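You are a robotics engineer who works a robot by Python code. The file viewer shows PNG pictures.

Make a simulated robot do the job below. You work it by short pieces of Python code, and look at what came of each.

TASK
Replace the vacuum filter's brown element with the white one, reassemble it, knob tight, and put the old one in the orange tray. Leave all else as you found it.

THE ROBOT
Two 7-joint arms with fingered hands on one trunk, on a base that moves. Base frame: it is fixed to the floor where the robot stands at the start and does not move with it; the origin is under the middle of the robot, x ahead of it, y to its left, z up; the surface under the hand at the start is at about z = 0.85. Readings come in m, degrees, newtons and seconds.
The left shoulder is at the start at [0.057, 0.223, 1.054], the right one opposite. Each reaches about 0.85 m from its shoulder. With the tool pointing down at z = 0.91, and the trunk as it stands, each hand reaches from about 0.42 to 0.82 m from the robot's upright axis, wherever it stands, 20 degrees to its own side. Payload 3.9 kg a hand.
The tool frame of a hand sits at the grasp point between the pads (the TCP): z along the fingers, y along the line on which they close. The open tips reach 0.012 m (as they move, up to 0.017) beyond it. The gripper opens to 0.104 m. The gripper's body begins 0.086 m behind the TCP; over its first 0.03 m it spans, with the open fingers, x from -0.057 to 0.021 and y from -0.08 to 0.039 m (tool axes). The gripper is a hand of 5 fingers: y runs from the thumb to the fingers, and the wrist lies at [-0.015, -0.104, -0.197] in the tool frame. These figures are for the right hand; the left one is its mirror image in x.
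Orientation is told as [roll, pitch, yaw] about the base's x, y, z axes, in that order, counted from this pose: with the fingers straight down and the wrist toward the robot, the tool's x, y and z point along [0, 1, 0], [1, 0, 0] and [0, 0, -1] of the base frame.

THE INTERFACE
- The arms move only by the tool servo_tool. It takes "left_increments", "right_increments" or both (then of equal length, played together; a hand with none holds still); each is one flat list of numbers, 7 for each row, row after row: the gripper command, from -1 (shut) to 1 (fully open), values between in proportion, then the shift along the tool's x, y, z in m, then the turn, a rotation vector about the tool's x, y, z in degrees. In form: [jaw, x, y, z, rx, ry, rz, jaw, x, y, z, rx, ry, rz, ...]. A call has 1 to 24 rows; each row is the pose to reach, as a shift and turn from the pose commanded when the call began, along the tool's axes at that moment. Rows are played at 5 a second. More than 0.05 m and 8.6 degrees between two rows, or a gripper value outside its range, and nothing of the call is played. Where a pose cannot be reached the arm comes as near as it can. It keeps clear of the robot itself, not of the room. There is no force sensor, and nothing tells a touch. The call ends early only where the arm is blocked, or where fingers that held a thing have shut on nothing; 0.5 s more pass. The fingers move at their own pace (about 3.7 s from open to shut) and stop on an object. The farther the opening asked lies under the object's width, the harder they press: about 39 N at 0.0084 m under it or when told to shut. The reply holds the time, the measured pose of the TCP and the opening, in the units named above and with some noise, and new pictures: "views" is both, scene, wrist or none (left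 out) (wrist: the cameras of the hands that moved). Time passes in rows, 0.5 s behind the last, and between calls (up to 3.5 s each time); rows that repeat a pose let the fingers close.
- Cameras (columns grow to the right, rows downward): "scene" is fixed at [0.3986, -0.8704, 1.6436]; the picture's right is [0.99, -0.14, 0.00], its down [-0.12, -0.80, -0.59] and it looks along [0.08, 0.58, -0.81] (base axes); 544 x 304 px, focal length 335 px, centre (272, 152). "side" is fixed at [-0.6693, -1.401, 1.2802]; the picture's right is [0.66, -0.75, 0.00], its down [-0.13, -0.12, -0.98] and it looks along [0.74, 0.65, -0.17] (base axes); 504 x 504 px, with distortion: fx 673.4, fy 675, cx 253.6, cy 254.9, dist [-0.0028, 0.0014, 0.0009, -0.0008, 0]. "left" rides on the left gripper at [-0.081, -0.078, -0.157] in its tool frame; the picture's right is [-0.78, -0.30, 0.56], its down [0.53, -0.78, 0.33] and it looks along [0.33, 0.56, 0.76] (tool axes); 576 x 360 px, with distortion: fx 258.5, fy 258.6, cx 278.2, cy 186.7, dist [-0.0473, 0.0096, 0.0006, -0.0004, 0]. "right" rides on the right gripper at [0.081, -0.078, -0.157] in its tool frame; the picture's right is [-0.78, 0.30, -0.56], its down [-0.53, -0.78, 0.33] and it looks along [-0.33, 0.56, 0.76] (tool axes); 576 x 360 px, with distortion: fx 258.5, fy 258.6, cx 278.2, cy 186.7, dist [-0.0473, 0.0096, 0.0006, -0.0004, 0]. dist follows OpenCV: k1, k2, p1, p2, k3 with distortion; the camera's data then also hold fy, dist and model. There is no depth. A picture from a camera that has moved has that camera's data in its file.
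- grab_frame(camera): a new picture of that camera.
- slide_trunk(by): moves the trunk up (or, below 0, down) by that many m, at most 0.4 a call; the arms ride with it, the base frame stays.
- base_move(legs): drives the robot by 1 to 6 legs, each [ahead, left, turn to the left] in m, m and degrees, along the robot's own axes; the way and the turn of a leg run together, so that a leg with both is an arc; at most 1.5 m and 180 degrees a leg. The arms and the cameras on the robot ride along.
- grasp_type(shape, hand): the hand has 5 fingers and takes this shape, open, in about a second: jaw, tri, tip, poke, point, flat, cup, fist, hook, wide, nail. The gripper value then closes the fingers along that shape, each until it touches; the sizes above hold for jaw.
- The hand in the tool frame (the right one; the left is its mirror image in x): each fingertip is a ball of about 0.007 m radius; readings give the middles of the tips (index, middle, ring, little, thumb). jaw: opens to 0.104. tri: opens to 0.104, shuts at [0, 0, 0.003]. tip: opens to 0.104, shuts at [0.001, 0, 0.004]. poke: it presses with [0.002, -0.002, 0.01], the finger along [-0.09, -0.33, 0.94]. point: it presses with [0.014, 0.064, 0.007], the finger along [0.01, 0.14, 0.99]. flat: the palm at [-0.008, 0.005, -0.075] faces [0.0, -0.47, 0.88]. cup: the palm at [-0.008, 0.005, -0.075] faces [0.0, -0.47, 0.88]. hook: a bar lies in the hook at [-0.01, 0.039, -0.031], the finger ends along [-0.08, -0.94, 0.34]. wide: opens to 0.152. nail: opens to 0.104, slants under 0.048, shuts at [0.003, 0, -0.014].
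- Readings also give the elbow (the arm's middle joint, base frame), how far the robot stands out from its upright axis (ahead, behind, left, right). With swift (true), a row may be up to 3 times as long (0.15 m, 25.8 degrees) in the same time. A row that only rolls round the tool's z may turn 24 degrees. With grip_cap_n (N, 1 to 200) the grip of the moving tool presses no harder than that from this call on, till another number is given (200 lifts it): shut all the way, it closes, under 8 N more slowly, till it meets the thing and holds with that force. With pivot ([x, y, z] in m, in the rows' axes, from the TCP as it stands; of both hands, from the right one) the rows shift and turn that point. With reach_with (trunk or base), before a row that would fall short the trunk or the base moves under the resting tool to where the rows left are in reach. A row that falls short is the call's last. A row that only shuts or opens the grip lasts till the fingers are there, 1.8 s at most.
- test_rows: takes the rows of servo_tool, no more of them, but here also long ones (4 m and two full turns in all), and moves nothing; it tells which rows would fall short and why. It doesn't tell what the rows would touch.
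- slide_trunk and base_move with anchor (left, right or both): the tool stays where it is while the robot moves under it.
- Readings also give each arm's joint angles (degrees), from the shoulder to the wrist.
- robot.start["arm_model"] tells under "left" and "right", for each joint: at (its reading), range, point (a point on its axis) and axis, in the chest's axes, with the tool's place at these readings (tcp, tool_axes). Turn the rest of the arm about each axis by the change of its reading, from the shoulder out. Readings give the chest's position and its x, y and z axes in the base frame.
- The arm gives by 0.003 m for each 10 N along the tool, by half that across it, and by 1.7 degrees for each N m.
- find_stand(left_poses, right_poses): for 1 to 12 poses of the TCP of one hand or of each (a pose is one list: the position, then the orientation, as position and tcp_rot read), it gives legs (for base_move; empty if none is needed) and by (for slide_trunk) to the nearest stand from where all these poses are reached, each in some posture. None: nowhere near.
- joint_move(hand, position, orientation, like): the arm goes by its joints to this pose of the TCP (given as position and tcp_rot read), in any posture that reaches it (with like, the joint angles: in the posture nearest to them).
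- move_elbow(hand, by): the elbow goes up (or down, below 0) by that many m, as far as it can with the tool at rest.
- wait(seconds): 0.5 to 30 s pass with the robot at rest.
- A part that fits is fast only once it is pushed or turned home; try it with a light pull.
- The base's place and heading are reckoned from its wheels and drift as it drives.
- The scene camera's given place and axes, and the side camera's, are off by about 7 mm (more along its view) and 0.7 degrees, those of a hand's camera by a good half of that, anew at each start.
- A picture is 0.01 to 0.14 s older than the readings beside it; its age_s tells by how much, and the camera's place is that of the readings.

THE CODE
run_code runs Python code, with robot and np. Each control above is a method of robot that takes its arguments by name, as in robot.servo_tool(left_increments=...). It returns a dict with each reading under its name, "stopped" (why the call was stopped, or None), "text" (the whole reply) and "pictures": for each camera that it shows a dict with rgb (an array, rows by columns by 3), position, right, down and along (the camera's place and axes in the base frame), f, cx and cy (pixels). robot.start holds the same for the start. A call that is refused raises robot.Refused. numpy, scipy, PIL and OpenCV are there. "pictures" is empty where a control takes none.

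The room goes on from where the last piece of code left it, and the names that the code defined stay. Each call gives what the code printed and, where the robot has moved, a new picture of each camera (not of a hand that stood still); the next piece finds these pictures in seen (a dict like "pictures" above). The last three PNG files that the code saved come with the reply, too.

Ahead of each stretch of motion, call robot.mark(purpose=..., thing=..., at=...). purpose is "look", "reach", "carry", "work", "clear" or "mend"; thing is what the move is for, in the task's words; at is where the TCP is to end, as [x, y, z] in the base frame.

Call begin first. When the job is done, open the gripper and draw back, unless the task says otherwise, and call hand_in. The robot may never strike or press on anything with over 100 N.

Request:
begin()

```text
The code runs in /workdir/runs/start0.
t: 0.0
left_position: [0.5818, -0.0157, 1.0377]
left_tcp_rot: [0.1, 0.1, -0.1]
left_opening: 0.1037
left_shape: jaw
left_fingertips: [[-0.0056, 0.0587, 0.0027], [0.0105, 0.0592, 0.004], [0.0282, 0.0602, -0.0001], [0.043, 0.0565, -0.0191], [-0.0004, -0.0591, 0.0027]]
left_joint angles: [94.8, 1.2, -46.8, 80.0, 36.9, -112.3, 50.6]
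left_elbow: [0.3851, 0.2166, 1.0454]
right_position: [0.3667, -0.4305, 1.1323]
right_tcp_rot: [0.0, 0.2, 0.0]
right_opening: 0.1036
right_shape: jaw
right_fingertips: [[0.0065, 0.0581, 0.0034], [-0.0107, 0.0587, 0.0045], [-0.0289, 0.0594, -0.0006], [-0.0432, 0.057, -0.0197], [-0.0001, -0.0589, 0.0017]]
right_joint angles: [101.8, 78.1, -31.5, 106.8, 90.4, -115.4, 25.2]
right_elbow: [0.1361, -0.542, 1.0762]
trunk travel left (down, up): [-0.178, 0.214]
robot x, y, heading: [0.0006, -0.0026, 0.0]
stands out: [0.659, 0.423, 0.288, 0.613]
chest position: [0.0186, -0.0026, 1.059]
chest axes: [[0.9864, 0.0004, -0.1643], [0.0, 1.0, 0.0022], [0.1643, -0.0022, 0.9864]]
at 0 s; pictures: scene, right, left, side
```

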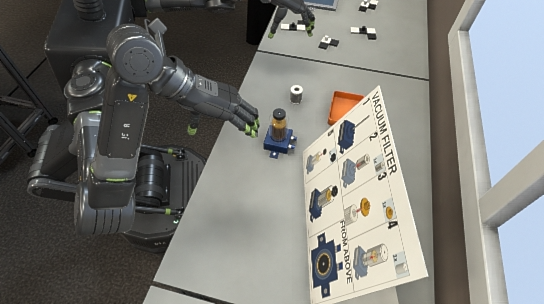

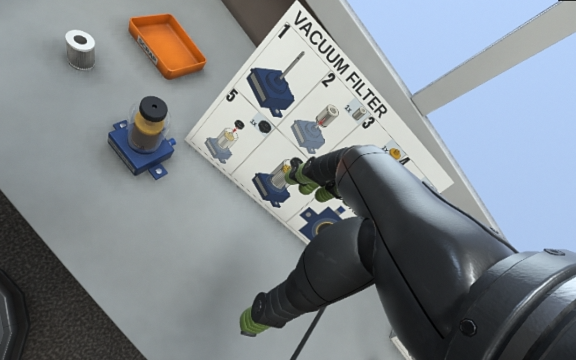

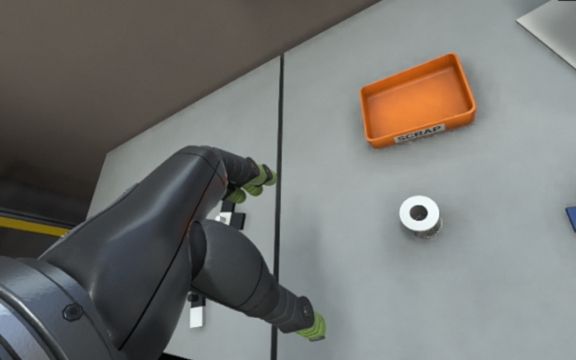

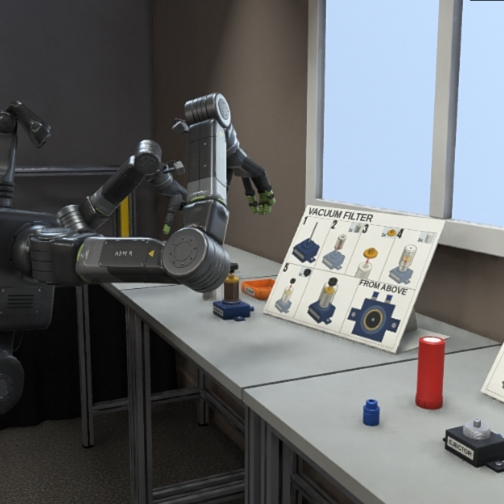

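```python
from PIL import Image
import cv2
S=robot.start
print(S.keys())
P=S['pictures']
def crop(p,box,sc,name):
    im=Image.fromarray(p['rgb']).crop(box)
    im=im.resize((int(im.width*sc),int(im.height*sc)),Image.BICUBIC); im.save(name)
for k,p in P.items():
    print(k,{a:b for a,b in p.items() if a!='rgb'})
crop(P['right'],(170,0,460,260),4,'a.png')
crop(P['side'],(250,190,450,365),6,'b.png')
crop(P['scene'],(250,70,440,304),5,'c.png')
print(S['arm_model'])
```

```text
dict_keys(['stopped', 'text', 't', 'left_position', 'left_tcp_rot', 'left_opening', 'left_shape', 'left_fingertips', 'left_joint angles', 'left_elbow', 'right_position', 'right_tcp_rot', 'right_opening', 'right_shape', 'right_fingertips', 'right_joint angles', 'right_elbow', 'trunk travel left (down, up)', 'robot x, y, heading', 'stands out', 'chest position', 'chest axes', 'pictures', 'arm_model'])
scene {'position': array([ 0.3986, -0.8704,  1.6436]), 'right': array([ 0.9897, -0.1428,  0.    ]), 'down': array([-0.1156, -0.8008, -0.5877]), 'along': array([ 0.0839,  0.5816, -0.8091]), 'f': 335.1, 'cx': 272.0, 'cy': 152.0, 'age_s': 0.023}
right {'position': array([ 0.2863, -0.3503,  1.2894]), 'right': array([ 0.2978, -0.7752,  0.5572]), 'down': array([-0.7762, -0.5363, -0.3313]), 'along': array([ 0.5556, -0.3339, -0.7615]), 'f': 258.5, 'cx': 278.2, 'cy': 186.7, 'fy': 258.6, 'dist': array([-0.0473,  0.0096,  0.0006, -0.0004,  0.    ]), 'model': 'radial', 'age_s': 0.035}
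left {'position': array([ 0.5044, -0.0968,  1.1945]), 'right': array([-0.2964, -0.7751, -0.5579]), 'down': array([-0.7766,  0.5357, -0.3315]), 'along': array([ 0.5559,  0.3349, -0.7608]), 'f': 258.5, 'cx': 278.2, 'cy': 186.7, 'fy': 258.6, 'dist': array([-0.0473,  0.0096,  0.0006, -0.0004,  0.    ]), 'model': 'radial', 'age_s': 0.013}
side {'position': array([-0.6693, -1.401 ,  1.2802]), 'right': array([ 0.6639, -0.7478,  0.    ]), 'down': array([-0.1295, -0.115 , -0.9849]), 'along': array([ 0.7365,  0.6539, -0.1732]), 'f': 673.4, 'cx': 253.6, 'cy': 254.9, 'fy': 675.0, 'dist': array([-0.0028,  0.0014,  0.0009, -0.0008,  0.    ]), 'model': 'radial', 'age_s': 0.028}
{'left': {'at': [94.84, 1.23, -46.75, 80.04, 36.9, -112.3, 50.55], 'range': [[-66.0, 170.0], [-23.0, 147.0], [-147.0, 147.0], [2.0, 144.0], [-164.0, 164.0], [-115.0, 115.0], [-172.0, 172.0]], 'point': [[0.0382, 0.1559, 0.0001], [0.0382, 0.2254, -0.0001], [0.1361, 0.2275, 0.0084], [0.3637, 0.2178, 0.0418], [0.396, 0.1518, 0.1079], [0.4225, 0.0054, 0.2498], [0.4624, 0.0052, 0.2119]], 'axis': [[-0.0004, -1.0, 0.0022], [-0.0861, 0.0022, 0.9963], [-0.9961, -0.0212, -0.086], [0.077, -0.6866, -0.723], [-0.1292, 0.7121, -0.6901], [-0.532, -0.6371, -0.5578], [-0.7252, 0.0028, 0.6885]], 'slides': [False, False, False, False, False, False, False], 'tcp': [0.558, -0.0103, 0.0725], 'tool_axes': [[0.0005, 1.0, -0.0035], [0.9863, 0.0001, 0.1648], [0.1648, -0.0035, -0.9863]]}, 'right': {'at': [101.83, 78.09, -31.49, 106.78, 90.37, -115.42, 25.19], 'range': [[-66.0, 170.0], [-23.0, 147.0], [-147.0, 147.0], [2.0, 144.0], [-164.0, 164.0], [-115.0, 115.0], [-172.0, 172.0]], 'point': [[0.0381, -0.1512, 0.0007], [0.0381, -0.2207, 0.0009], [0.0579, -0.3169, 0.0053], [0.1106, -0.5391, 0.0344], [0.1407, -0.5197, 0.1264], [0.1925, -0.44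, 0.3088], [0.2324, -0.4401, 0.2709]], 'axis': [[-0.0004, -1.0, 0.0022], [0.2066, -0.0022, -0.9784], [0.2015, -0.9785, 0.0448], [-0.9244, -0.1749, 0.3391], [0.252, 0.3875, 0.8867], [0.2924, -0.904, 0.312], [0.7251, -0.0031, -0.6887]], 'slides': [False, False, False, False, False, False, False], 'tcp': [0.328, -0.4257, 0.1314], 'tool_axes': [[0.0008, 1.0, -0.0037], [0.9864, -0.0001, 0.1646], [0.1646, -0.0038, -0.9864]]}}
at 0 s; pictures: a.png, b.png, c.png
```

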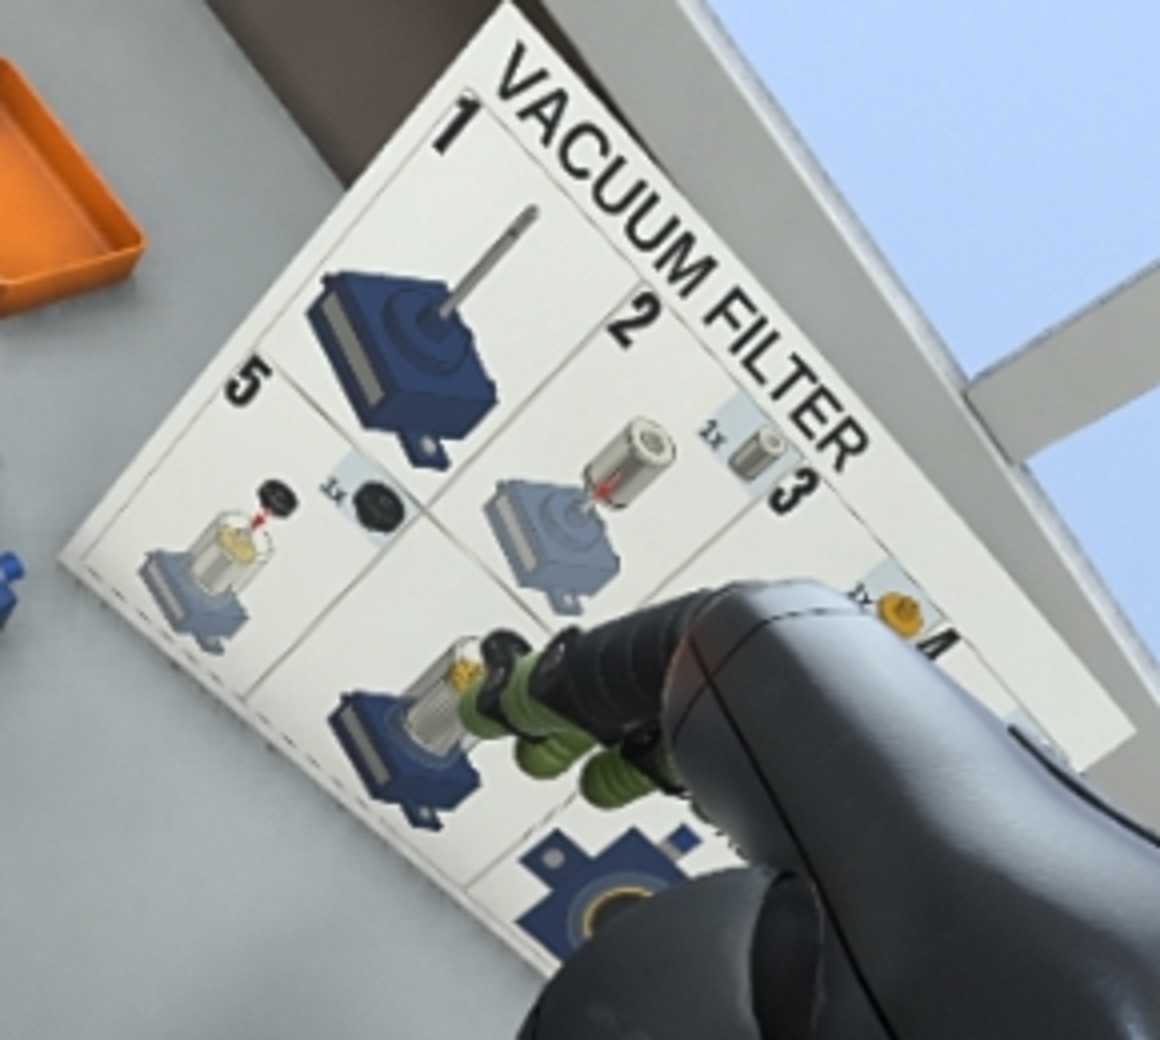

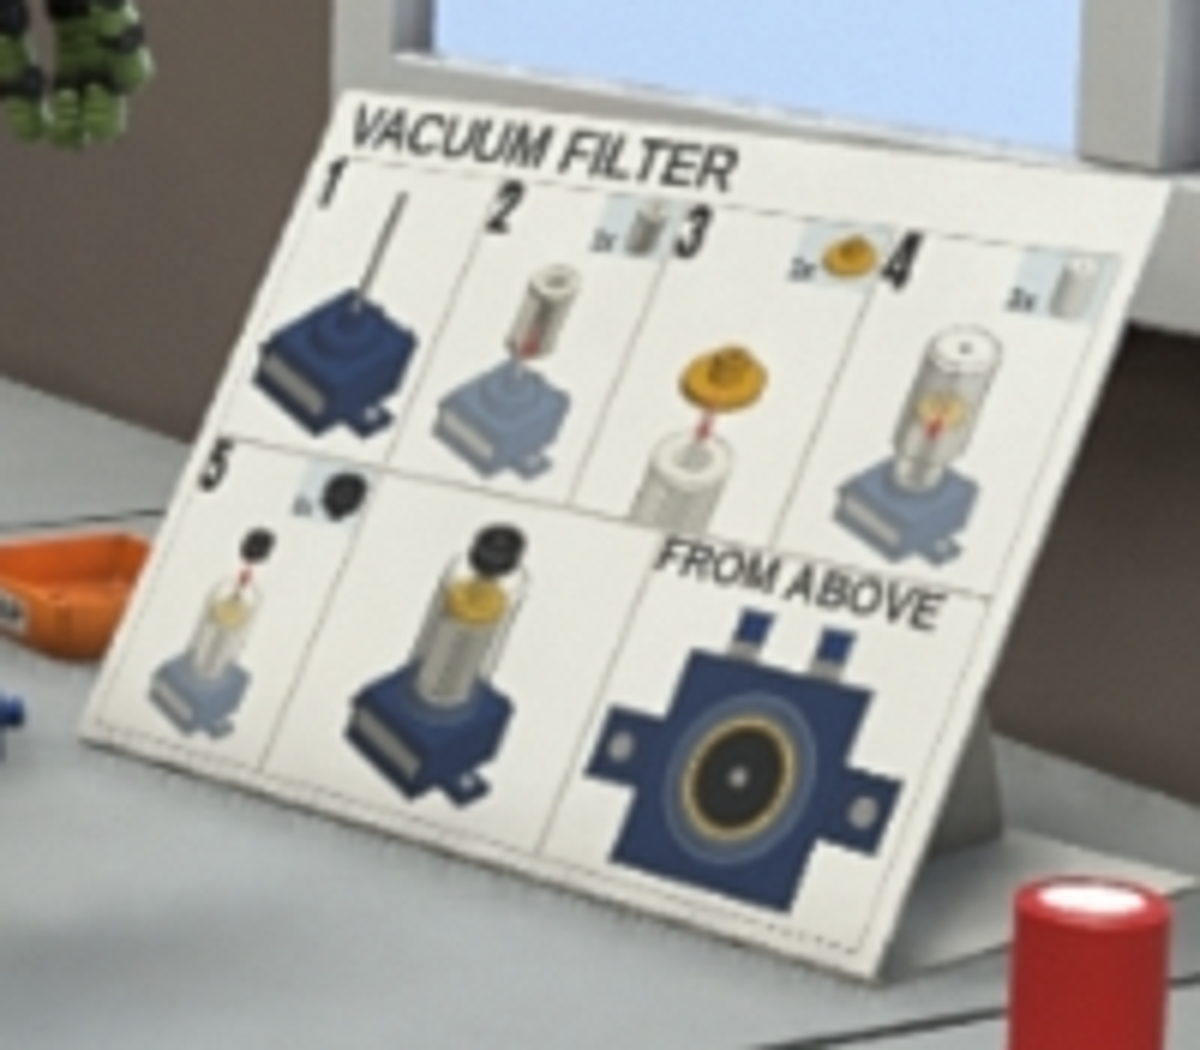

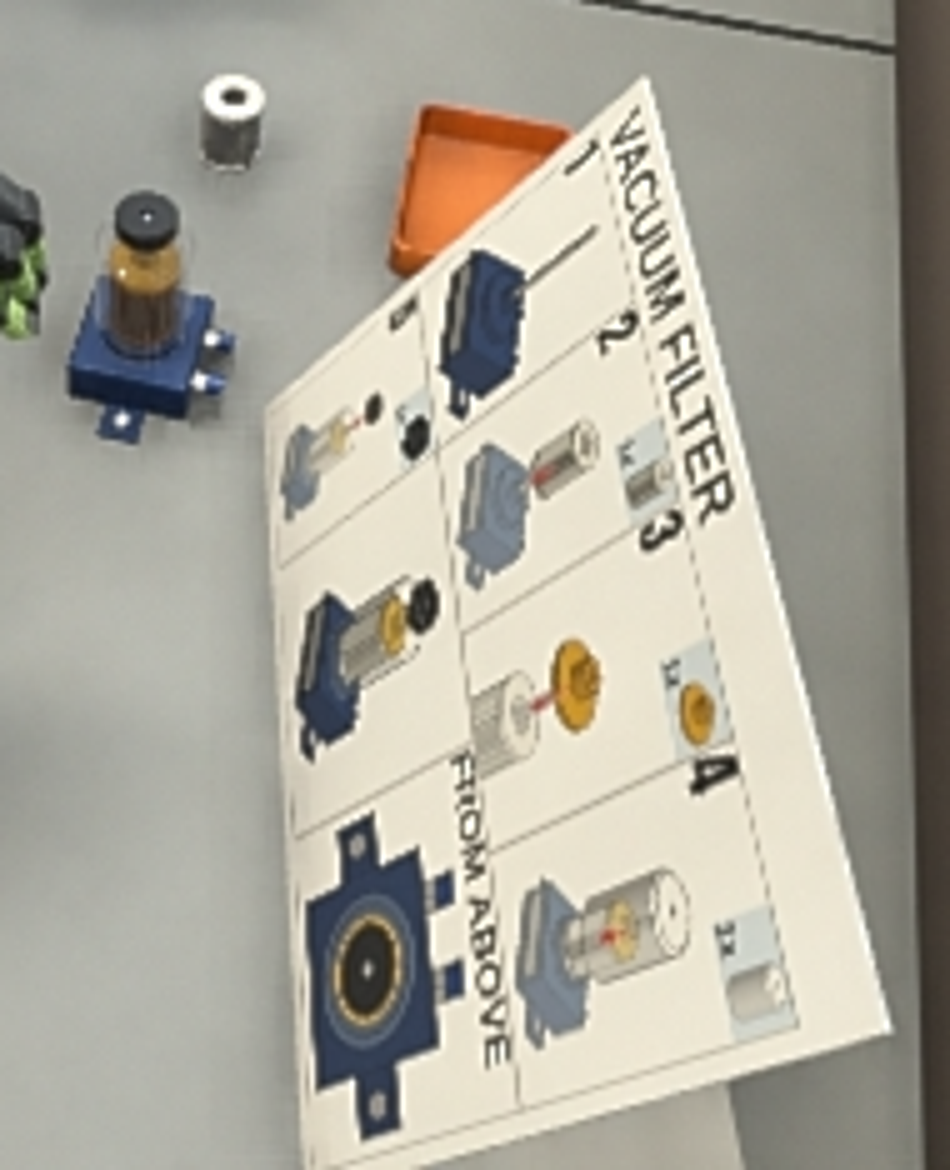

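```python
def avg(cam,n=6):
    ps=[]
    for i in range(n):
        r=robot.grab_frame(camera=cam)
        ps.append(r['pictures'][cam])
    p=dict(ps[-1]); p['rgb']=np.mean([q['rgb'].astype(float) for q in ps],0).round().astype(np.uint8)
    for k in ['position','right','down','along']:
        p[k]=np.mean([q[k] for q in ps],0)
    return p
r=robot.grab_frame(camera='right'); print(r.keys(), r['text'])
A0={c:avg(c,4) for c in ['scene','side','left','right']}
from PIL import ImageDraw
def cropg(p,box,sc,name,step=10,pts=None):
    im=Image.fromarray(p['rgb']).crop(box)
    im=im.resize((int(im.width*sc),int(im.height*sc)),Image.BICUBIC)
    d=ImageDraw.Draw(im)
    for x in range((box[0]//step+1)*step,box[2],step):
        X=(x-box[0]+0.5)*sc; d.line([(X,0),(X,8)],fill=(255,0,0)); d.text((X+2,8),str(x),fill=(255,0,0))
    for y in range((box[1]//step+1)*step,box[3],step):
        Y=(y-box[1]+0.5)*sc; d.line([(0,Y),(8,Y)],fill=(255,0,0)); d.text((10,Y-4),str(y),fill=(255,0,0))
    if pts is not None:
        for q in pts:
            X=(q[0]-box[0]+0.5)*sc;Y=(q[1]-box[1]+0.5)*sc
            d.ellipse([X-1,Y-1,X+1,Y+1],fill=(255,0,255))
    im.save(name)
cropg(A0['right'],(95,85,190,190),10,'a.png')
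cropg(A0['side'],(195,250,275,330),12,'b.png')
cropg(A0['scene'],(250,78,320,165),12,'c.png')
```

```text
dict_keys(['stopped', 'text', 'taken', 'pictures']) taken
at 0 s; pictures: a.png, b.png, c.png
```

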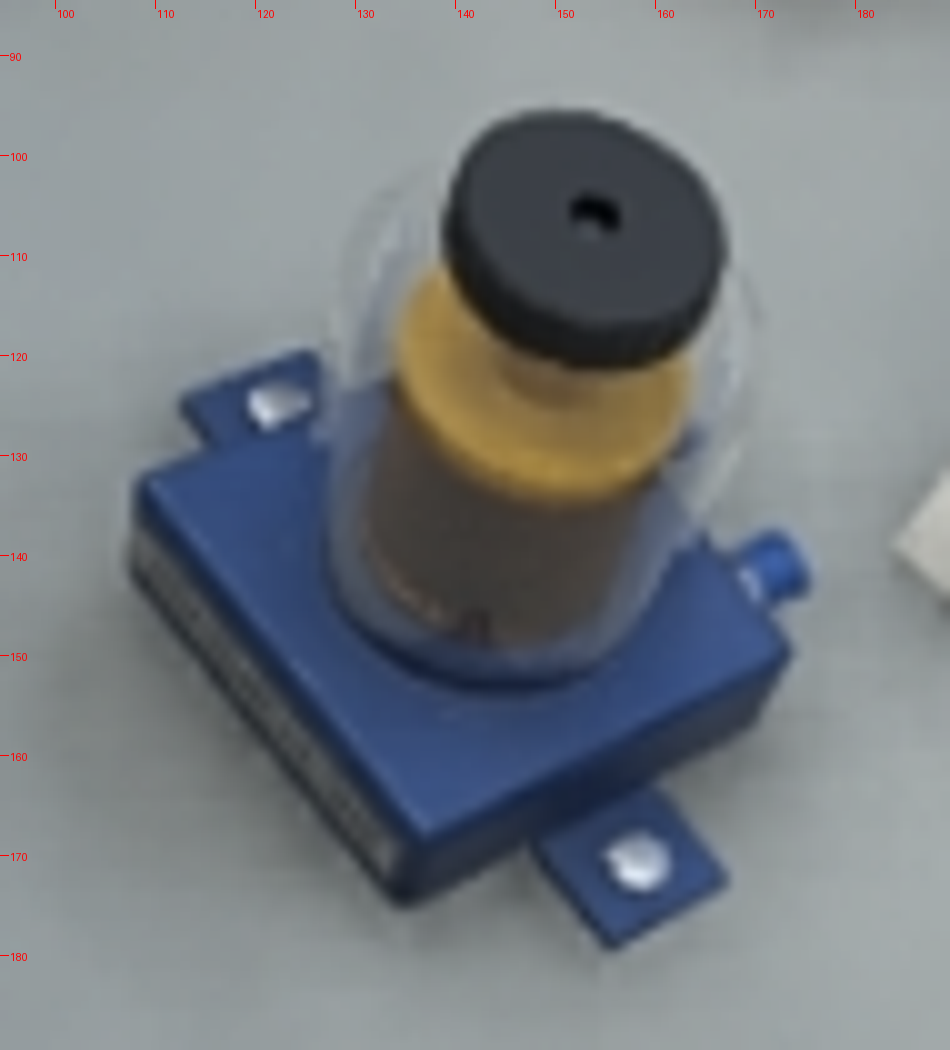

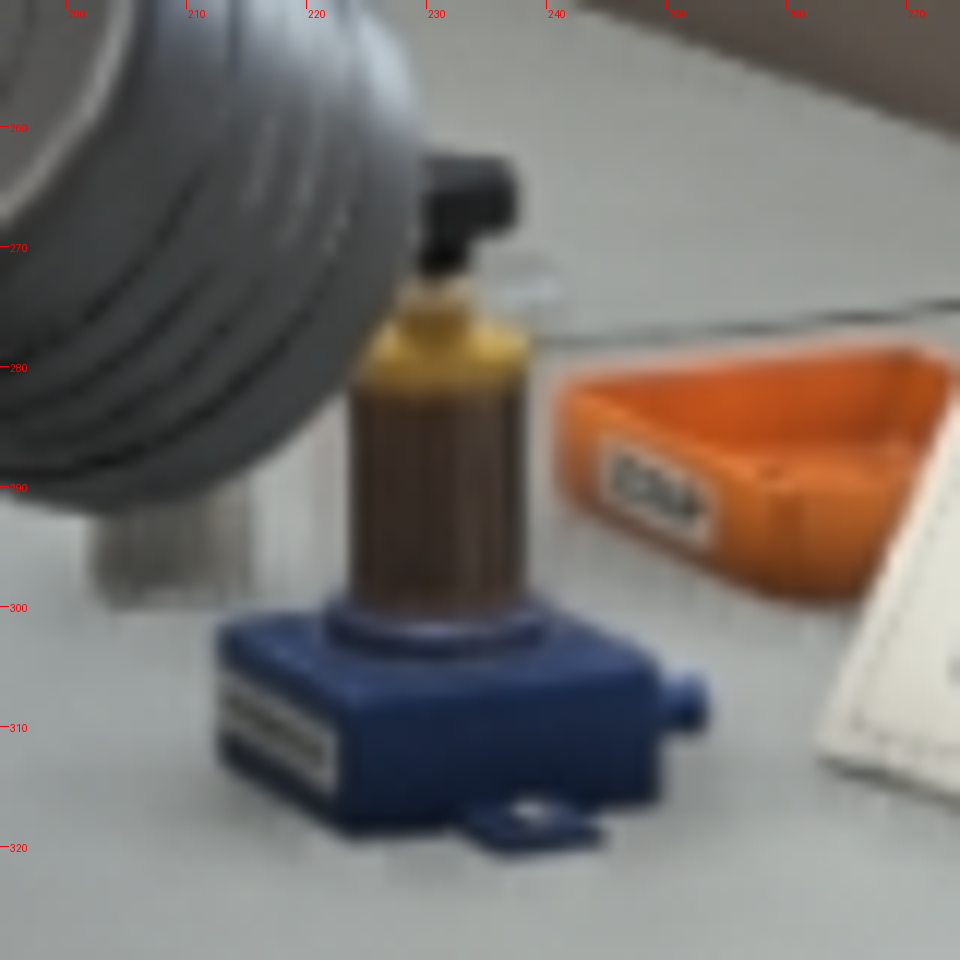

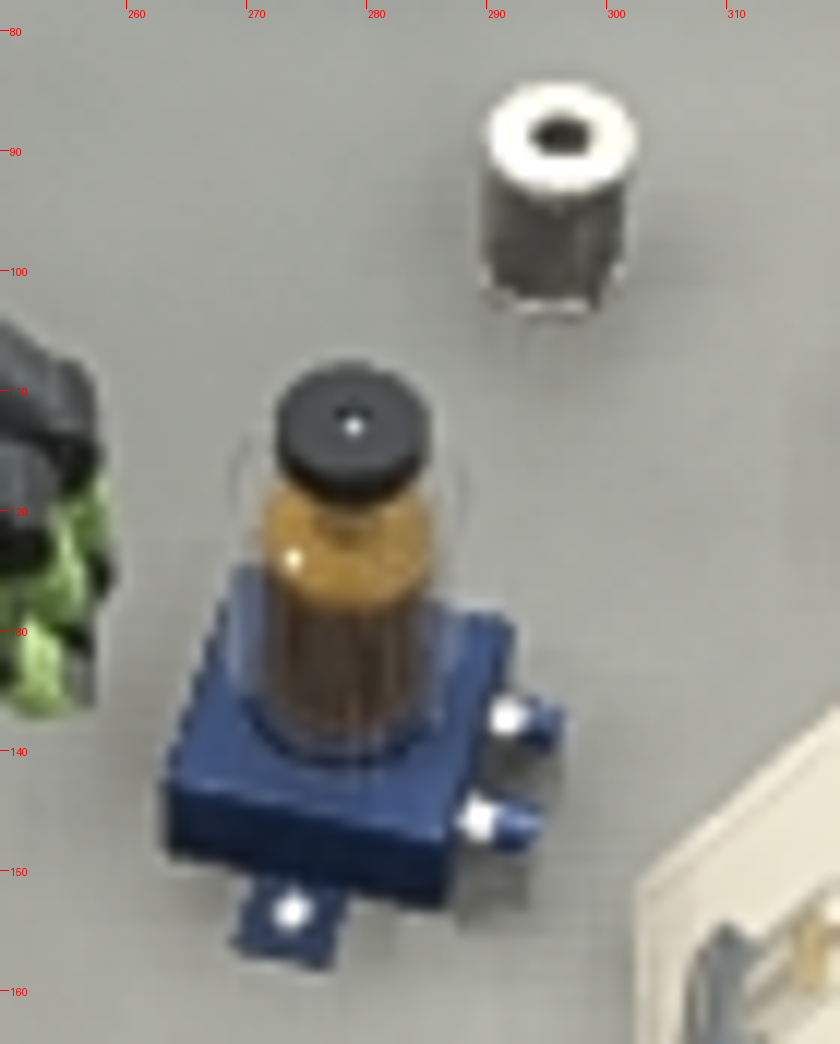

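```python
def K_of(p):
    return np.array([[p['f'],0,p['cx']],[0,p.get('fy',p['f']),p['cy']],[0,0,1.]]), np.array(p.get('dist',np.zeros(5)),float)
def Rc(p):
    M=np.array([p['right'],p['down'],p['along']]).T
    U,_,Vt=np.linalg.svd(M); return U@Vt
def ray(p,uv):
    K,D=K_of(p)
    n=cv2.undistortPoints(np.array([[uv]],float),K,D)[0,0]
    d=Rc(p)@np.array([n[0],n[1],1]); return np.array(p['position']),d/np.linalg.norm(d)
def proj(p,X):
    K,D=K_of(p); X=np.atleast_2d(np.array(X,float))
    Xc=(X-p['position'])@Rc(p)
    return cv2.projectPoints(Xc,np.zeros(3),np.zeros(3),K,D)[0][:,0]
def tri(obs):
    A=np.zeros((3,3));b=np.zeros(3)
    for p,uv in obs:
        o,d=ray(p,uv);M=np.eye(3)-np.outer(d,d);A+=M;b+=M@o
    X=np.linalg.solve(A,b)
    return X,[np.round(proj(p,X)[0]-uv,1) for p,uv in obs]
def onz(p,uv,z):
    o,d=ray(p,uv); return o+d*(z-o[2])/d[2]
np.set_printoptions(precision=4,suppress=True)
sc,si,L,R=A0['scene'],A0['side'],A0['left'],A0['right']
print('knob',tri([(R,(153.9,105.9)),(sc,(278.9,112.4)),(si,(230.7,263.8))]))
print('knob',tri([(R,(153.9,105.9)),(sc,(278.9,112.4))]))
print('screw',tri([(R,(158.3,170.6)),(sc,(273.8,153.4)),(si,(238.5,317))]))
print('corner top near',tri([(R,(137,168.3)),(sc,(263.3,142.5)),(si,(223.5,307.5))]))
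cropg(A0['right'],(55,20,110,80),14,'a.png')
cropg(A0['left'],(390,185,455,250),14,'b.png')
cropg(A0['left'],(340,40,576,250),4,'c.png')
```

```text
knob (array([ 0.5068, -0.2755,  0.9774]), [array([-2. , -1.1]), array([1.4, 3.1]), array([-1.9, -2.2])])
knob (array([ 0.5005, -0.2794,  0.991 ]), [array([-0. , -2.4]), array([-0.6,  0.9])])
screw (array([ 0.4871, -0.3198,  0.8548]), [array([-2.1, -0.6]), array([1.3, 2.9]), array([-1.7, -2.2])])
corner top near (array([ 0.4606, -0.2949,  0.8793]), [array([-2.1, -0.6]), array([1.4, 2.9]), array([-1.8, -2.2])])
at 0 s; pictures: a.png, b.png, c.png
```

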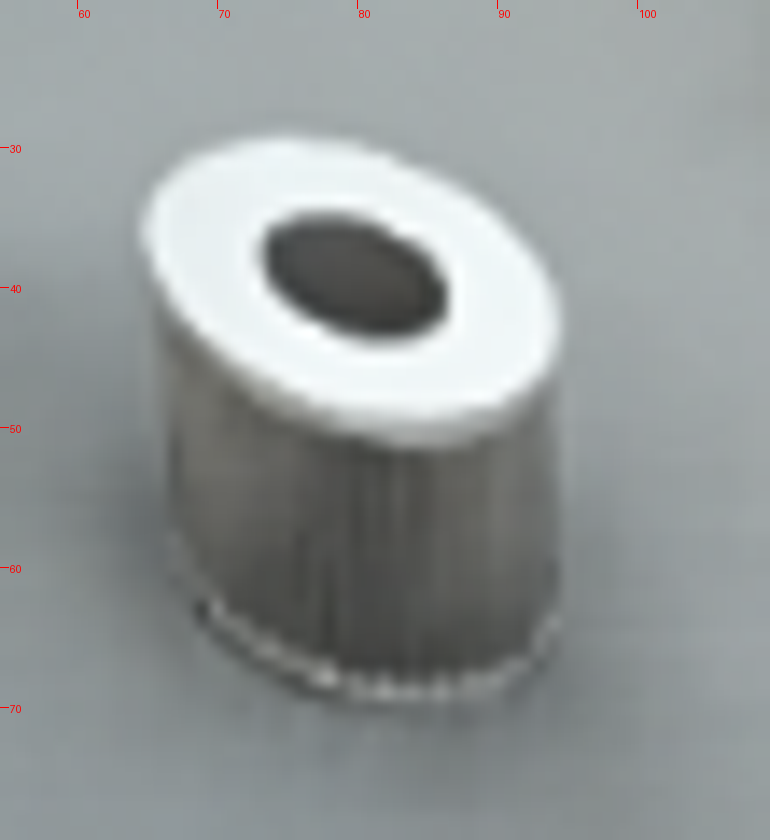

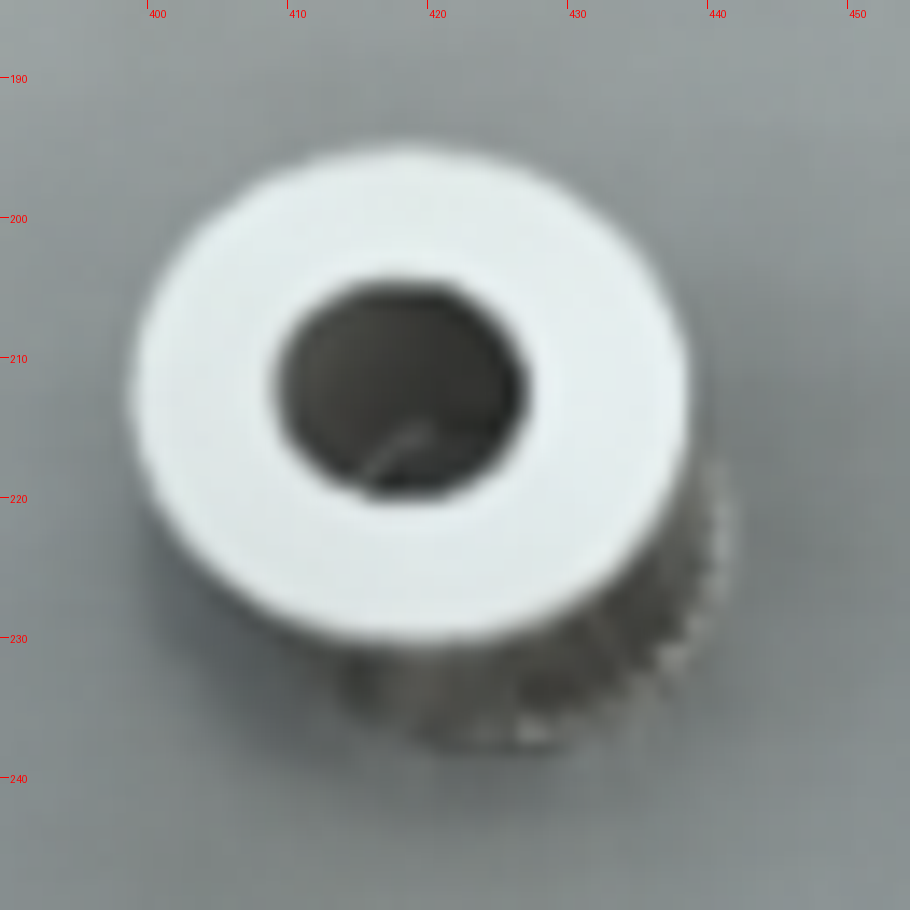

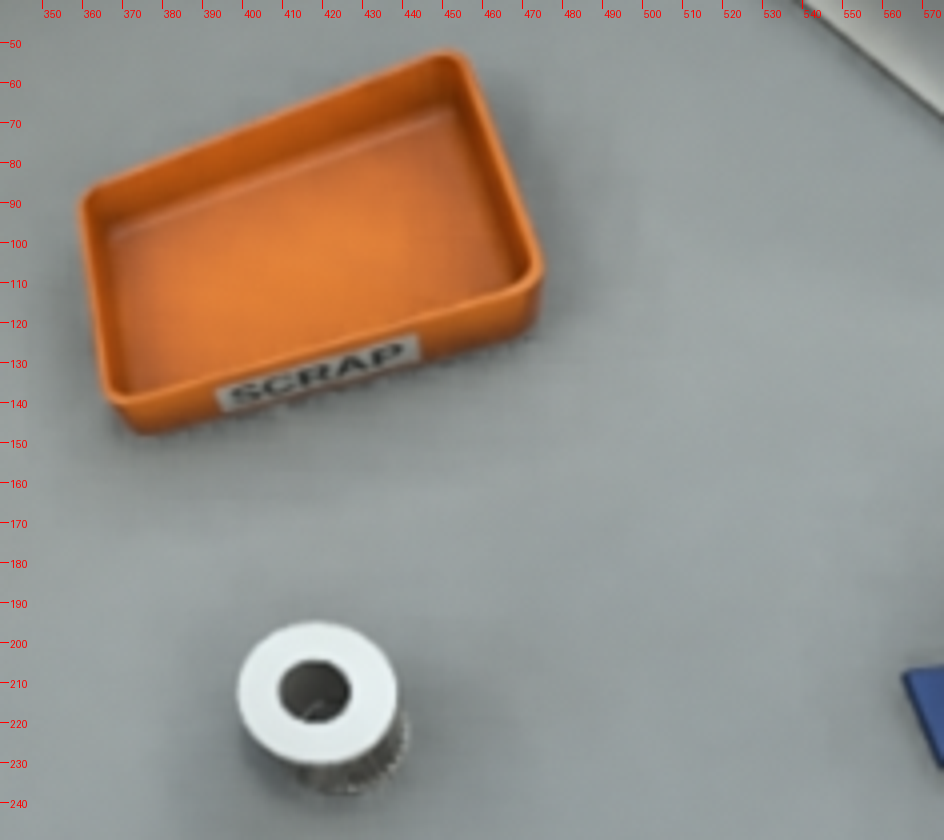

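```python
print('white',tri([(R,(79.7,39.1)),(L,(418.2,212.3))]))
print('white',tri([(R,(79.7,39.1)),(L,(418.2,212.3)),(sc,(296.3,88.7))]))
for uv in [(360,88),(454,51),(475,108),(366,140)]: print('tray',onz(L,uv,0.875))
for uv in [(129,18),(171,13),(207,61),(168,74)]: print('trayR',onz(R,uv,0.875))
print('board bl',tri([(R,(184,139)),(sc,(302.7,151)),(si,(262.5,312.5))]))
print('board tl',tri([(R,(296.5,0)),(sc,(379,85)),(si,(306.5,204.7))]))
print('board tr',tri([(R,(453,181)),(sc,(428,276)),(si,(445,220))]))
for uv in [(257,51),(152,281),(200,175)]: print('edge',onz(sc,uv,0.85))
for uv in [(0,192),(146,358)]: print('edgeR',onz(R,uv,0.85))
for uv in [(155.5,179.3),(167.5,172.5),(112.3,124.5),(125.5,119.5)]: print('tabs',onz(R,uv,0.853))
print(onz(L,(565.5,207.5),0.853))
from scipy.spatial.transform import Rotation as Rot
R0=np.array([[0,1,0],[1,0,0],[0,0,-1.]]).T
def Rof(rpy): return Rot.from_euler('xyz',rpy,degrees=True).as_matrix()@R0
def rpyof(Rm): return Rot.from_matrix(Rm@R0.T).as_euler('xyz',degrees=True)
for h in ['left','right']:
    Rt=Rof(S[h+'_tcp_rot']);p=P[h]
    print(h,Rt.T@(p['position']-S[h+'_position']),'\n',Rt.T@Rc(p))
import inspect
print([m for m in dir(robot) if not m.startswith('_')])
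```

```text
white (array([ 0.5946, -0.1088,  0.8868]), [array([-1.8,  0.2]), array([ 0.2, -2.3])])
white (array([ 0.5876, -0.1099,  0.9017]), [array([-4.7, -4.6]), array([ 3.2, -1. ]), array([0.5, 1.6])])
tray [ 0.8041 -0.1442  0.875 ]
tray [ 0.7569 -0.2613  0.875 ]
tray [ 0.6699 -0.2258  0.875 ]
tray [ 0.7179 -0.1068  0.875 ]
trayR [ 0.7158 -0.1169  0.875 ]
trayR [ 0.8058 -0.1527  0.875 ]
trayR [ 0.7567 -0.2693  0.875 ]
trayR [ 0.6595 -0.2341  0.875 ]
board bl (array([ 0.5722, -0.322 ,  0.8503]), [array([-2. , -0.9]), array([1.4, 3.4]), array([-2. , -2.4])])
board tl (array([ 0.7228, -0.3445,  1.1101]), [array([-1.2, -2.2]), array([0.7, 3.4]), array([-1.1, -1.7])])
board tr (array([ 0.6603, -0.7604,  1.1093]), [array([-2. ,  0.1]), array([1.3, 2.5]), array([-1.2, -1.7])])
edge [0.4921 0.1711 0.85  ]
edge [ 0.1571 -0.6217  0.85  ]
edge [ 0.2709 -0.3497  0.85  ]
edgeR [ 0.3508 -0.1843  0.85  ]
edgeR [ 0.2417 -0.4503  0.85  ]
tabs [ 0.4728 -0.3275  0.853 ]
tabs [ 0.4949 -0.3367  0.853 ]
tabs [ 0.5166 -0.2226  0.853 ]
tabs [ 0.5381 -0.2315  0.853 ]
[ 0.5387 -0.2214  0.853 ]
left [-0.081  -0.0775 -0.1568] 
 [[-0.7766  0.5337  0.3346]
 [-0.2942 -0.7769  0.5566]
 [ 0.5571  0.3339  0.7604]]
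right [ 0.0802 -0.0809 -0.1568] 
 [[-0.7752 -0.5363 -0.3339]
 [ 0.2958 -0.7751  0.5583]
 [-0.5582  0.334   0.7595]]
['Refused', 'start']
at 0 s; pictures: none, as the robot has not moved
```

```python
from scipy.optimize import least_squares
AM=S['arm_model']
def fk_chest(h,q):
    m=AM[h];Rm=np.eye(3);t=np.zeros(3);pts=[]
    for i in range(7):
        a=np.array(m['axis'][i]);a/=np.linalg.norm(a);p=np.array(m['point'][i])
        pts.append(Rm@p+t)
        Ri=Rot.from_rotvec(a*np.radians(q[i]-m['at'][i])).as_matrix()
        t=t+Rm@(p-Ri@p);Rm=Rm@Ri
    return Rm@np.array(m['tcp'])+t, Rm@np.array(m['tool_axes']).T, np.array(pts)
def fk(h,q,cp,ca):
    p,Rm,pts=fk_chest(h,q);C=np.array(ca).T
    return C@p+cp, C@Rm, pts@C.T+cp
cp0=np.array(S['chest position']);ca0=np.array(S['chest axes'])
print(fk('right',S['right_joint angles'],cp0,ca0))
def ik(h,p,Rt,q0,cp,ca,w=0.0003):
    rg=np.array(AM[h]['range']);q0=np.clip(q0,rg[:,0]+1.1,rg[:,1]-1.1)
    def f(q):
        a,b,_=fk(h,q,cp,ca)
        return np.r_[(a-p)*10,Rot.from_matrix(b@Rt.T).as_rotvec()*2,w*(q-q0)]
    s=least_squares(f,q0,bounds=(rg[:,0]+1,rg[:,1]-1))
    return s.x,np.linalg.norm(s.fun[:6])
for dz in [0,0.1,0.2]:
    print('dz',dz)
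    for sg in [1,-1]:
        q=np.array(S['right_joint angles'])
        for yaw in range(0,sg*181,sg*20):
            q,e=ik('right',np.array([0.505,-0.277,0.975]),Rof([0,0,yaw]),q,cp0+[0,0,dz],ca0)
            print(yaw,q.round(0),round(e,3),fk('right',q,cp0+[0,0,dz],ca0)[2][3].round(2))
            if e>0.05:break
```

```text
(array([ 0.3637, -0.4283,  1.1336]), array([[-0.0002,  1.    , -0.0002],
       [ 1.    ,  0.0003, -0.0015],
       [-0.0015, -0.0002, -1.    ]]), array([[ 0.0563, -0.1538,  1.0531],
       [ 0.0563, -0.2233,  1.0531],
       [ 0.0766, -0.3195,  1.054 ],
       [ 0.1333, -0.5417,  1.0735],
       [ 0.1782, -0.5225,  1.1593],
       [ 0.2593, -0.4431,  1.3308],
       [ 0.2924, -0.4431,  1.2869]]))
dz 0
0 [ 84.  58. -47. 115.  66. -97.  46.] 0.0 [ 0.24 -0.49  1.02]
20 [ 81.  61. -43. 111.  76. -88.  23.] 0.0 [ 0.22 -0.5   1.01]
40 [ 79.  60. -40. 104.  88. -87.  -1.] 0.0 [ 0.23 -0.5   1.01]
60 [ 79.  56. -38.  96.  97. -92. -23.] 0.0 [ 0.24 -0.49  1.  ]
80 [  81.   51.  -38.   86.  103. -101.  -43.] 0.0 [ 0.27 -0.47  1.  ]
100 [  85.   45.  -40.   77.  107. -112.  -61.] 0.0 [ 0.29 -0.45  1.01]
120 [  98.   45.  -63.   68.  119. -114.  -82.] 0.0 [ 0.3  -0.44  1.06]
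140 [ 116.   40.  -98.   62.  135. -114. -109.] 0.001 [ 0.31 -0.42  1.12]
160 [ 129.   30. -130.   58.  148. -114. -138.] 0.001 [ 0.32 -0.37  1.19]
180 [ 135.   22. -145.   59.  150. -114. -163.] 0.0 [ 0.32 -0.33  1.22]
0 [ 84.  58. -47. 115.  66. -97.  46.] 0.0 [ 0.24 -0.49  1.02]
-20 [  86.   53.  -50.  116.   57. -109.   65.] 0.0 [ 0.26 -0.48  1.02]
-40 [ 101.   52.  -69.  114.   61. -114.   89.] 0.0 [ 0.27 -0.47  1.07]
-60 [ 119.   47.  -93.  108.   72. -114.  112.] 0.0 [ 0.28 -0.45  1.13]
-80 [ 128.   40. -108.  100.   85. -114.  131.] 0.0 [ 0.29 -0.42  1.18]
-100 [ 133.   33. -118.   91.   98. -114.  146.] 0.0 [ 0.3  -0.39  1.2 ]
-120 [ 135.   27. -127.   81.  111. -114.  159.] 0.0 [ 0.31 -0.36  1.22]
-140 [ 136.   23. -135.   72.  125. -114.  170.] 0.0 [ 0.31 -0.34  1.22]
-160 [ 136.   19. -146.   61.  140. -114.  171.] 0.269 [ 0.32 -0.32  1.22]
dz 0.1
0 [ 69.  62. -50. 120.  56. -84.  49.] 0.0 [ 0.21 -0.51  1.08]
20 [ 67.  65. -47. 115.  69. -73.  24.] 0.0 [ 0.19 -0.51  1.09]
40 [ 66.  65. -45. 108.  83. -71.  -3.] 0.0 [ 0.19 -0.51  1.08]
60 [ 67.  61. -43. 100.  95. -77. -28.] 0.0 [ 0.21 -0.5   1.07]
80 [ 70.  55. -43.  90. 102. -88. -50.] 0.0 [ 0.24 -0.48  1.07]
100 [  74.   49.  -45.   81.  105. -100.  -69.] 0.0 [ 0.27 -0.46  1.07]
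120 [  78.   43.  -48.   72.  106. -112.  -86.] 0.0 [ 0.29 -0.44  1.08]
140 [  92.   42.  -72.   66.  115. -114. -107.] 0.0 [ 0.31 -0.43  1.13]
160 [ 105.   38.  -97.   63.  123. -114. -129.] 0.0 [ 0.33 -0.41  1.18]
180 [ 113.   33. -113.   64.  125. -114. -150.] 0.0 [ 0.34 -0.39  1.21]
0 [ 69.  62. -50. 120.  56. -84.  49.] 0.0 [ 0.21 -0.51  1.08]
-20 [ 71.  56. -52. 121.  47. -99.  69.] 0.0 [ 0.23 -0.49  1.07]
-40 [  73.   49.  -54.  118.   42. -114.   86.] 0.0 [ 0.26 -0.46  1.06]
-60 [  96.   48.  -83.  112.   57. -114.  115.] 0.0 [ 0.29 -0.46  1.14]
-80 [ 109.   43.  -99.  104.   72. -114.  136.] 0.0 [ 0.31 -0.43  1.19]
-100 [ 114.   37. -108.   95.   85. -114.  153.] 0.0 [ 0.32 -0.41  1.22]
-120 [ 117.   33. -113.   85.   98. -114.  167.] 0.0 [ 0.33 -0.39  1.23]
-140 [ 131.   20. -145.   76.  129.  -98.  171.] 0.001 [ 0.33 -0.32  1.3 ]
-160 [ 124.   19. -146.   59.  139. -108.  171.] 0.331 [ 0.35 -0.32  1.27]
dz 0.2
0 [ 56.  62. -54. 118.  44. -72.  52.] 0.0 [ 0.19 -0.51  1.15]
20 [ 57.  66. -53. 114.  58. -59.  26.] 0.0 [ 0.17 -0.51  1.16]
40 [ 57.  65. -51. 107.  77. -57.  -6.] 0.0 [ 0.18 -0.51  1.16]
60 [ 58.  61. -49.  98.  92. -64. -35.] 0.0 [ 0.19 -0.5   1.15]
80 [ 61.  56. -49.  88. 100. -77. -58.] 0.0 [ 0.22 -0.49  1.14]
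100 [ 66.  50. -50.  79. 103. -90. -77.] 0.0 [ 0.25 -0.46  1.14]
120 [  71.   44.  -54.   70.  103. -102.  -95.] 0.0 [ 0.28 -0.44  1.14]
140 [  75.   39.  -58.   64.  100. -113. -112.] 0.0 [ 0.3  -0.41  1.15]
160 [  85.   36.  -77.   61.  105. -114. -131.] 0.0 [ 0.32 -0.4   1.19]
180 [  92.   34.  -92.   62.  106. -114. -149.] 0.0 [ 0.34 -0.39  1.22]
0 [ 56.  62. -54. 118.  44. -72.  52.] 0.0 [ 0.19 -0.51  1.15]
-20 [ 57.  56. -54. 119.  34. -88.  71.] 0.0 [ 0.21 -0.49  1.13]
-40 [  58.   49.  -54.  116.   29. -104.   87.] 0.0 [ 0.24 -0.46  1.11]
-60 [  69.   45.  -66.  110.   35. -114.  109.] 0.0 [ 0.27 -0.44  1.14]
-80 [  86.   42.  -87.  102.   54. -114.  136.] 0.0 [ 0.31 -0.43  1.2 ]
-100 [  94.   38.  -97.   93.   70. -114.  154.] 0.0 [ 0.33 -0.41  1.23]
-120 [  97.   34. -101.   84.   83. -114.  169.] 0.0 [ 0.34 -0.39  1.24]
-140 [ 119.   19. -146.   72.  125.  -91.  171.] 0.069 [ 0.36 -0.32  1.34]
at 0 s; pictures: none, as the robot has not moved
```

```python
for i in range(4):
    p=robot.grab_frame(camera='right')['pictures']['right']
    print(p['position'],p['along'],p['age_s'], p['rgb'][50:60,20:30].std())
print(A0['right']['position'],A0['left']['position'])
Image.fromarray(A0['right']['rgb']).resize((1728,1080),Image.BICUBIC).save('a.png')
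```

```text
[ 0.2863 -0.3503  1.2894] [ 0.5556 -0.3339 -0.7615] 0.035 5.094467587491356
[ 0.2863 -0.3503  1.2894] [ 0.5556 -0.3339 -0.7615] 0.035 5.32480985576011
[ 0.2863 -0.3503  1.2894] [ 0.5556 -0.3339 -0.7615] 0.035 5.170789752703804
[ 0.2863 -0.3503  1.2894] [ 0.5556 -0.3339 -0.7615] 0.035 5.249062350130313
[ 0.2863 -0.3503  1.2894] [ 0.5044 -0.0968  1.1945]
at 0 s; pictures: a.png
```

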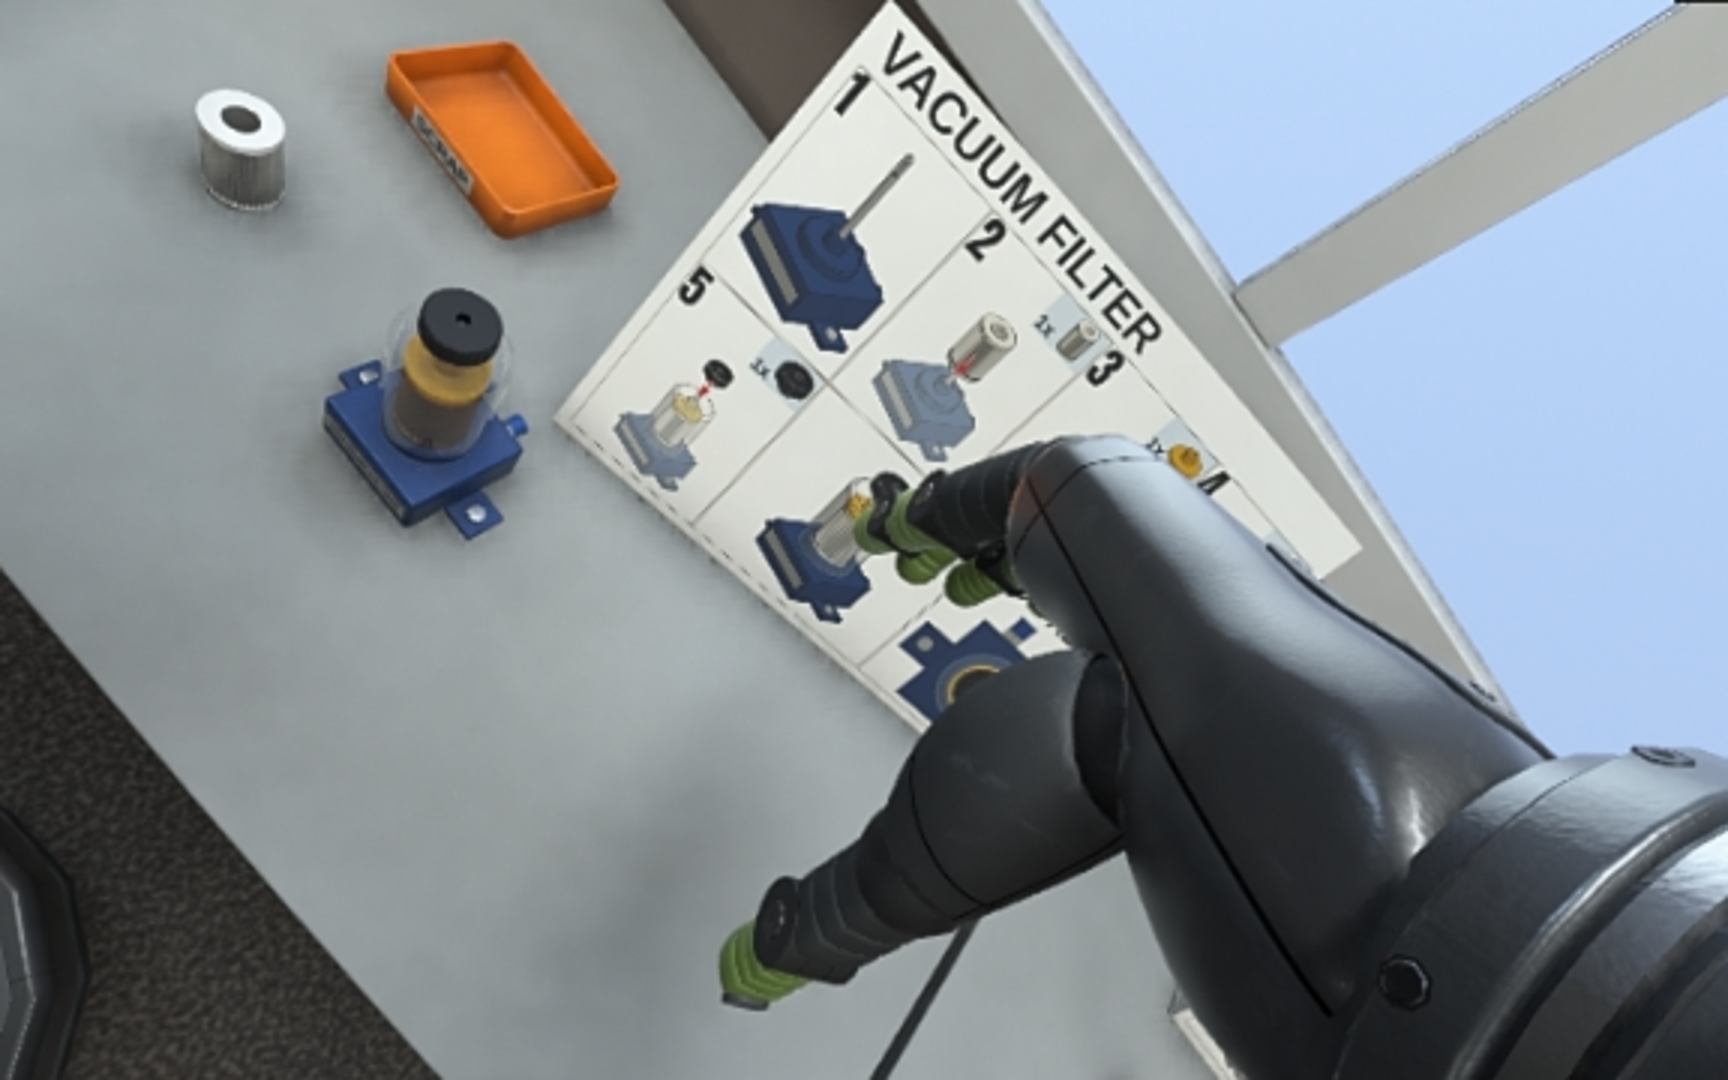

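```python
LOG=[]
def show(r,h='right'):
    print('t',r.get('t'),'stopped',r['stopped'])
    for k in [h+'_position',h+'_tcp_rot',h+'_opening',h+'_fingertips',h+'_joint angles',h+'_elbow','chest position','robot x, y, heading']:
        if k in r: print(' ',k,r[k])
    LOG.append(r)
robot.mark(purpose='reach',thing='knob',at=[0.505,-0.277,0.975])
r=robot.slide_trunk(by=0.16,anchor='right'); print(r['text']); LOG.append(r)
A1={c:avg(c,4) for c in ['scene','side','left','right']}
for h in ['left','right']:
    Rt=Rof(r[h+'_tcp_rot']);p=A1[h]
    print(h,Rt.T@(p['position']-r[h+'_position']))
```

```text
t: 3.0
left_position: [0.5828, -0.0155, 1.1976]
left_tcp_rot: [0.1, -0.1, 0.0]
left_opening: 0.1037
left_shape: jaw
left_fingertips: [[-0.0056, 0.0587, 0.0027], [0.0105, 0.0592, 0.004], [0.0282, 0.0602, -0.0001], [0.043, 0.0565, -0.0191], [-0.0004, -0.0591, 0.0027]]
left_joint angles: [81.6, -6.6, -34.8, 69.3, 20.2, -108.8, 37.2]
left_elbow: [0.3388, 0.1719, 1.1905]
right_position: [0.3663, -0.431, 1.1306]
right_tcp_rot: [0.1, 0.3, 0.0]
right_opening: 0.1036
right_shape: jaw
right_fingertips: [[0.0065, 0.0581, 0.0034], [-0.0107, 0.0587, 0.0045], [-0.0289, 0.0594, -0.0006], [-0.0432, 0.057, -0.0197], [-0.0001, -0.0589, 0.0017]]
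right_joint angles: [75.5, 97.3, -54.8, 120.5, 86.5, -72.8, 25.6]
right_elbow: [-0.0076, -0.5503, 1.241]
trunk travel left (down, up): [-0.338, 0.054]
robot x, y, heading: [0.0006, -0.0026, 0.0]
stands out: [0.659, 0.343, 0.281, 0.619]
chest position: [-0.0265, -0.0027, 1.2232]
chest axes: [[0.9999, 0.0, -0.0126], [0.0, 1.0, 0.0024], [0.0126, -0.0024, 0.9999]]
left [-0.0809 -0.0771 -0.155 ]
right [ 0.0805 -0.0781 -0.158 ]
at 3 s; pictures: scene, left, side
```

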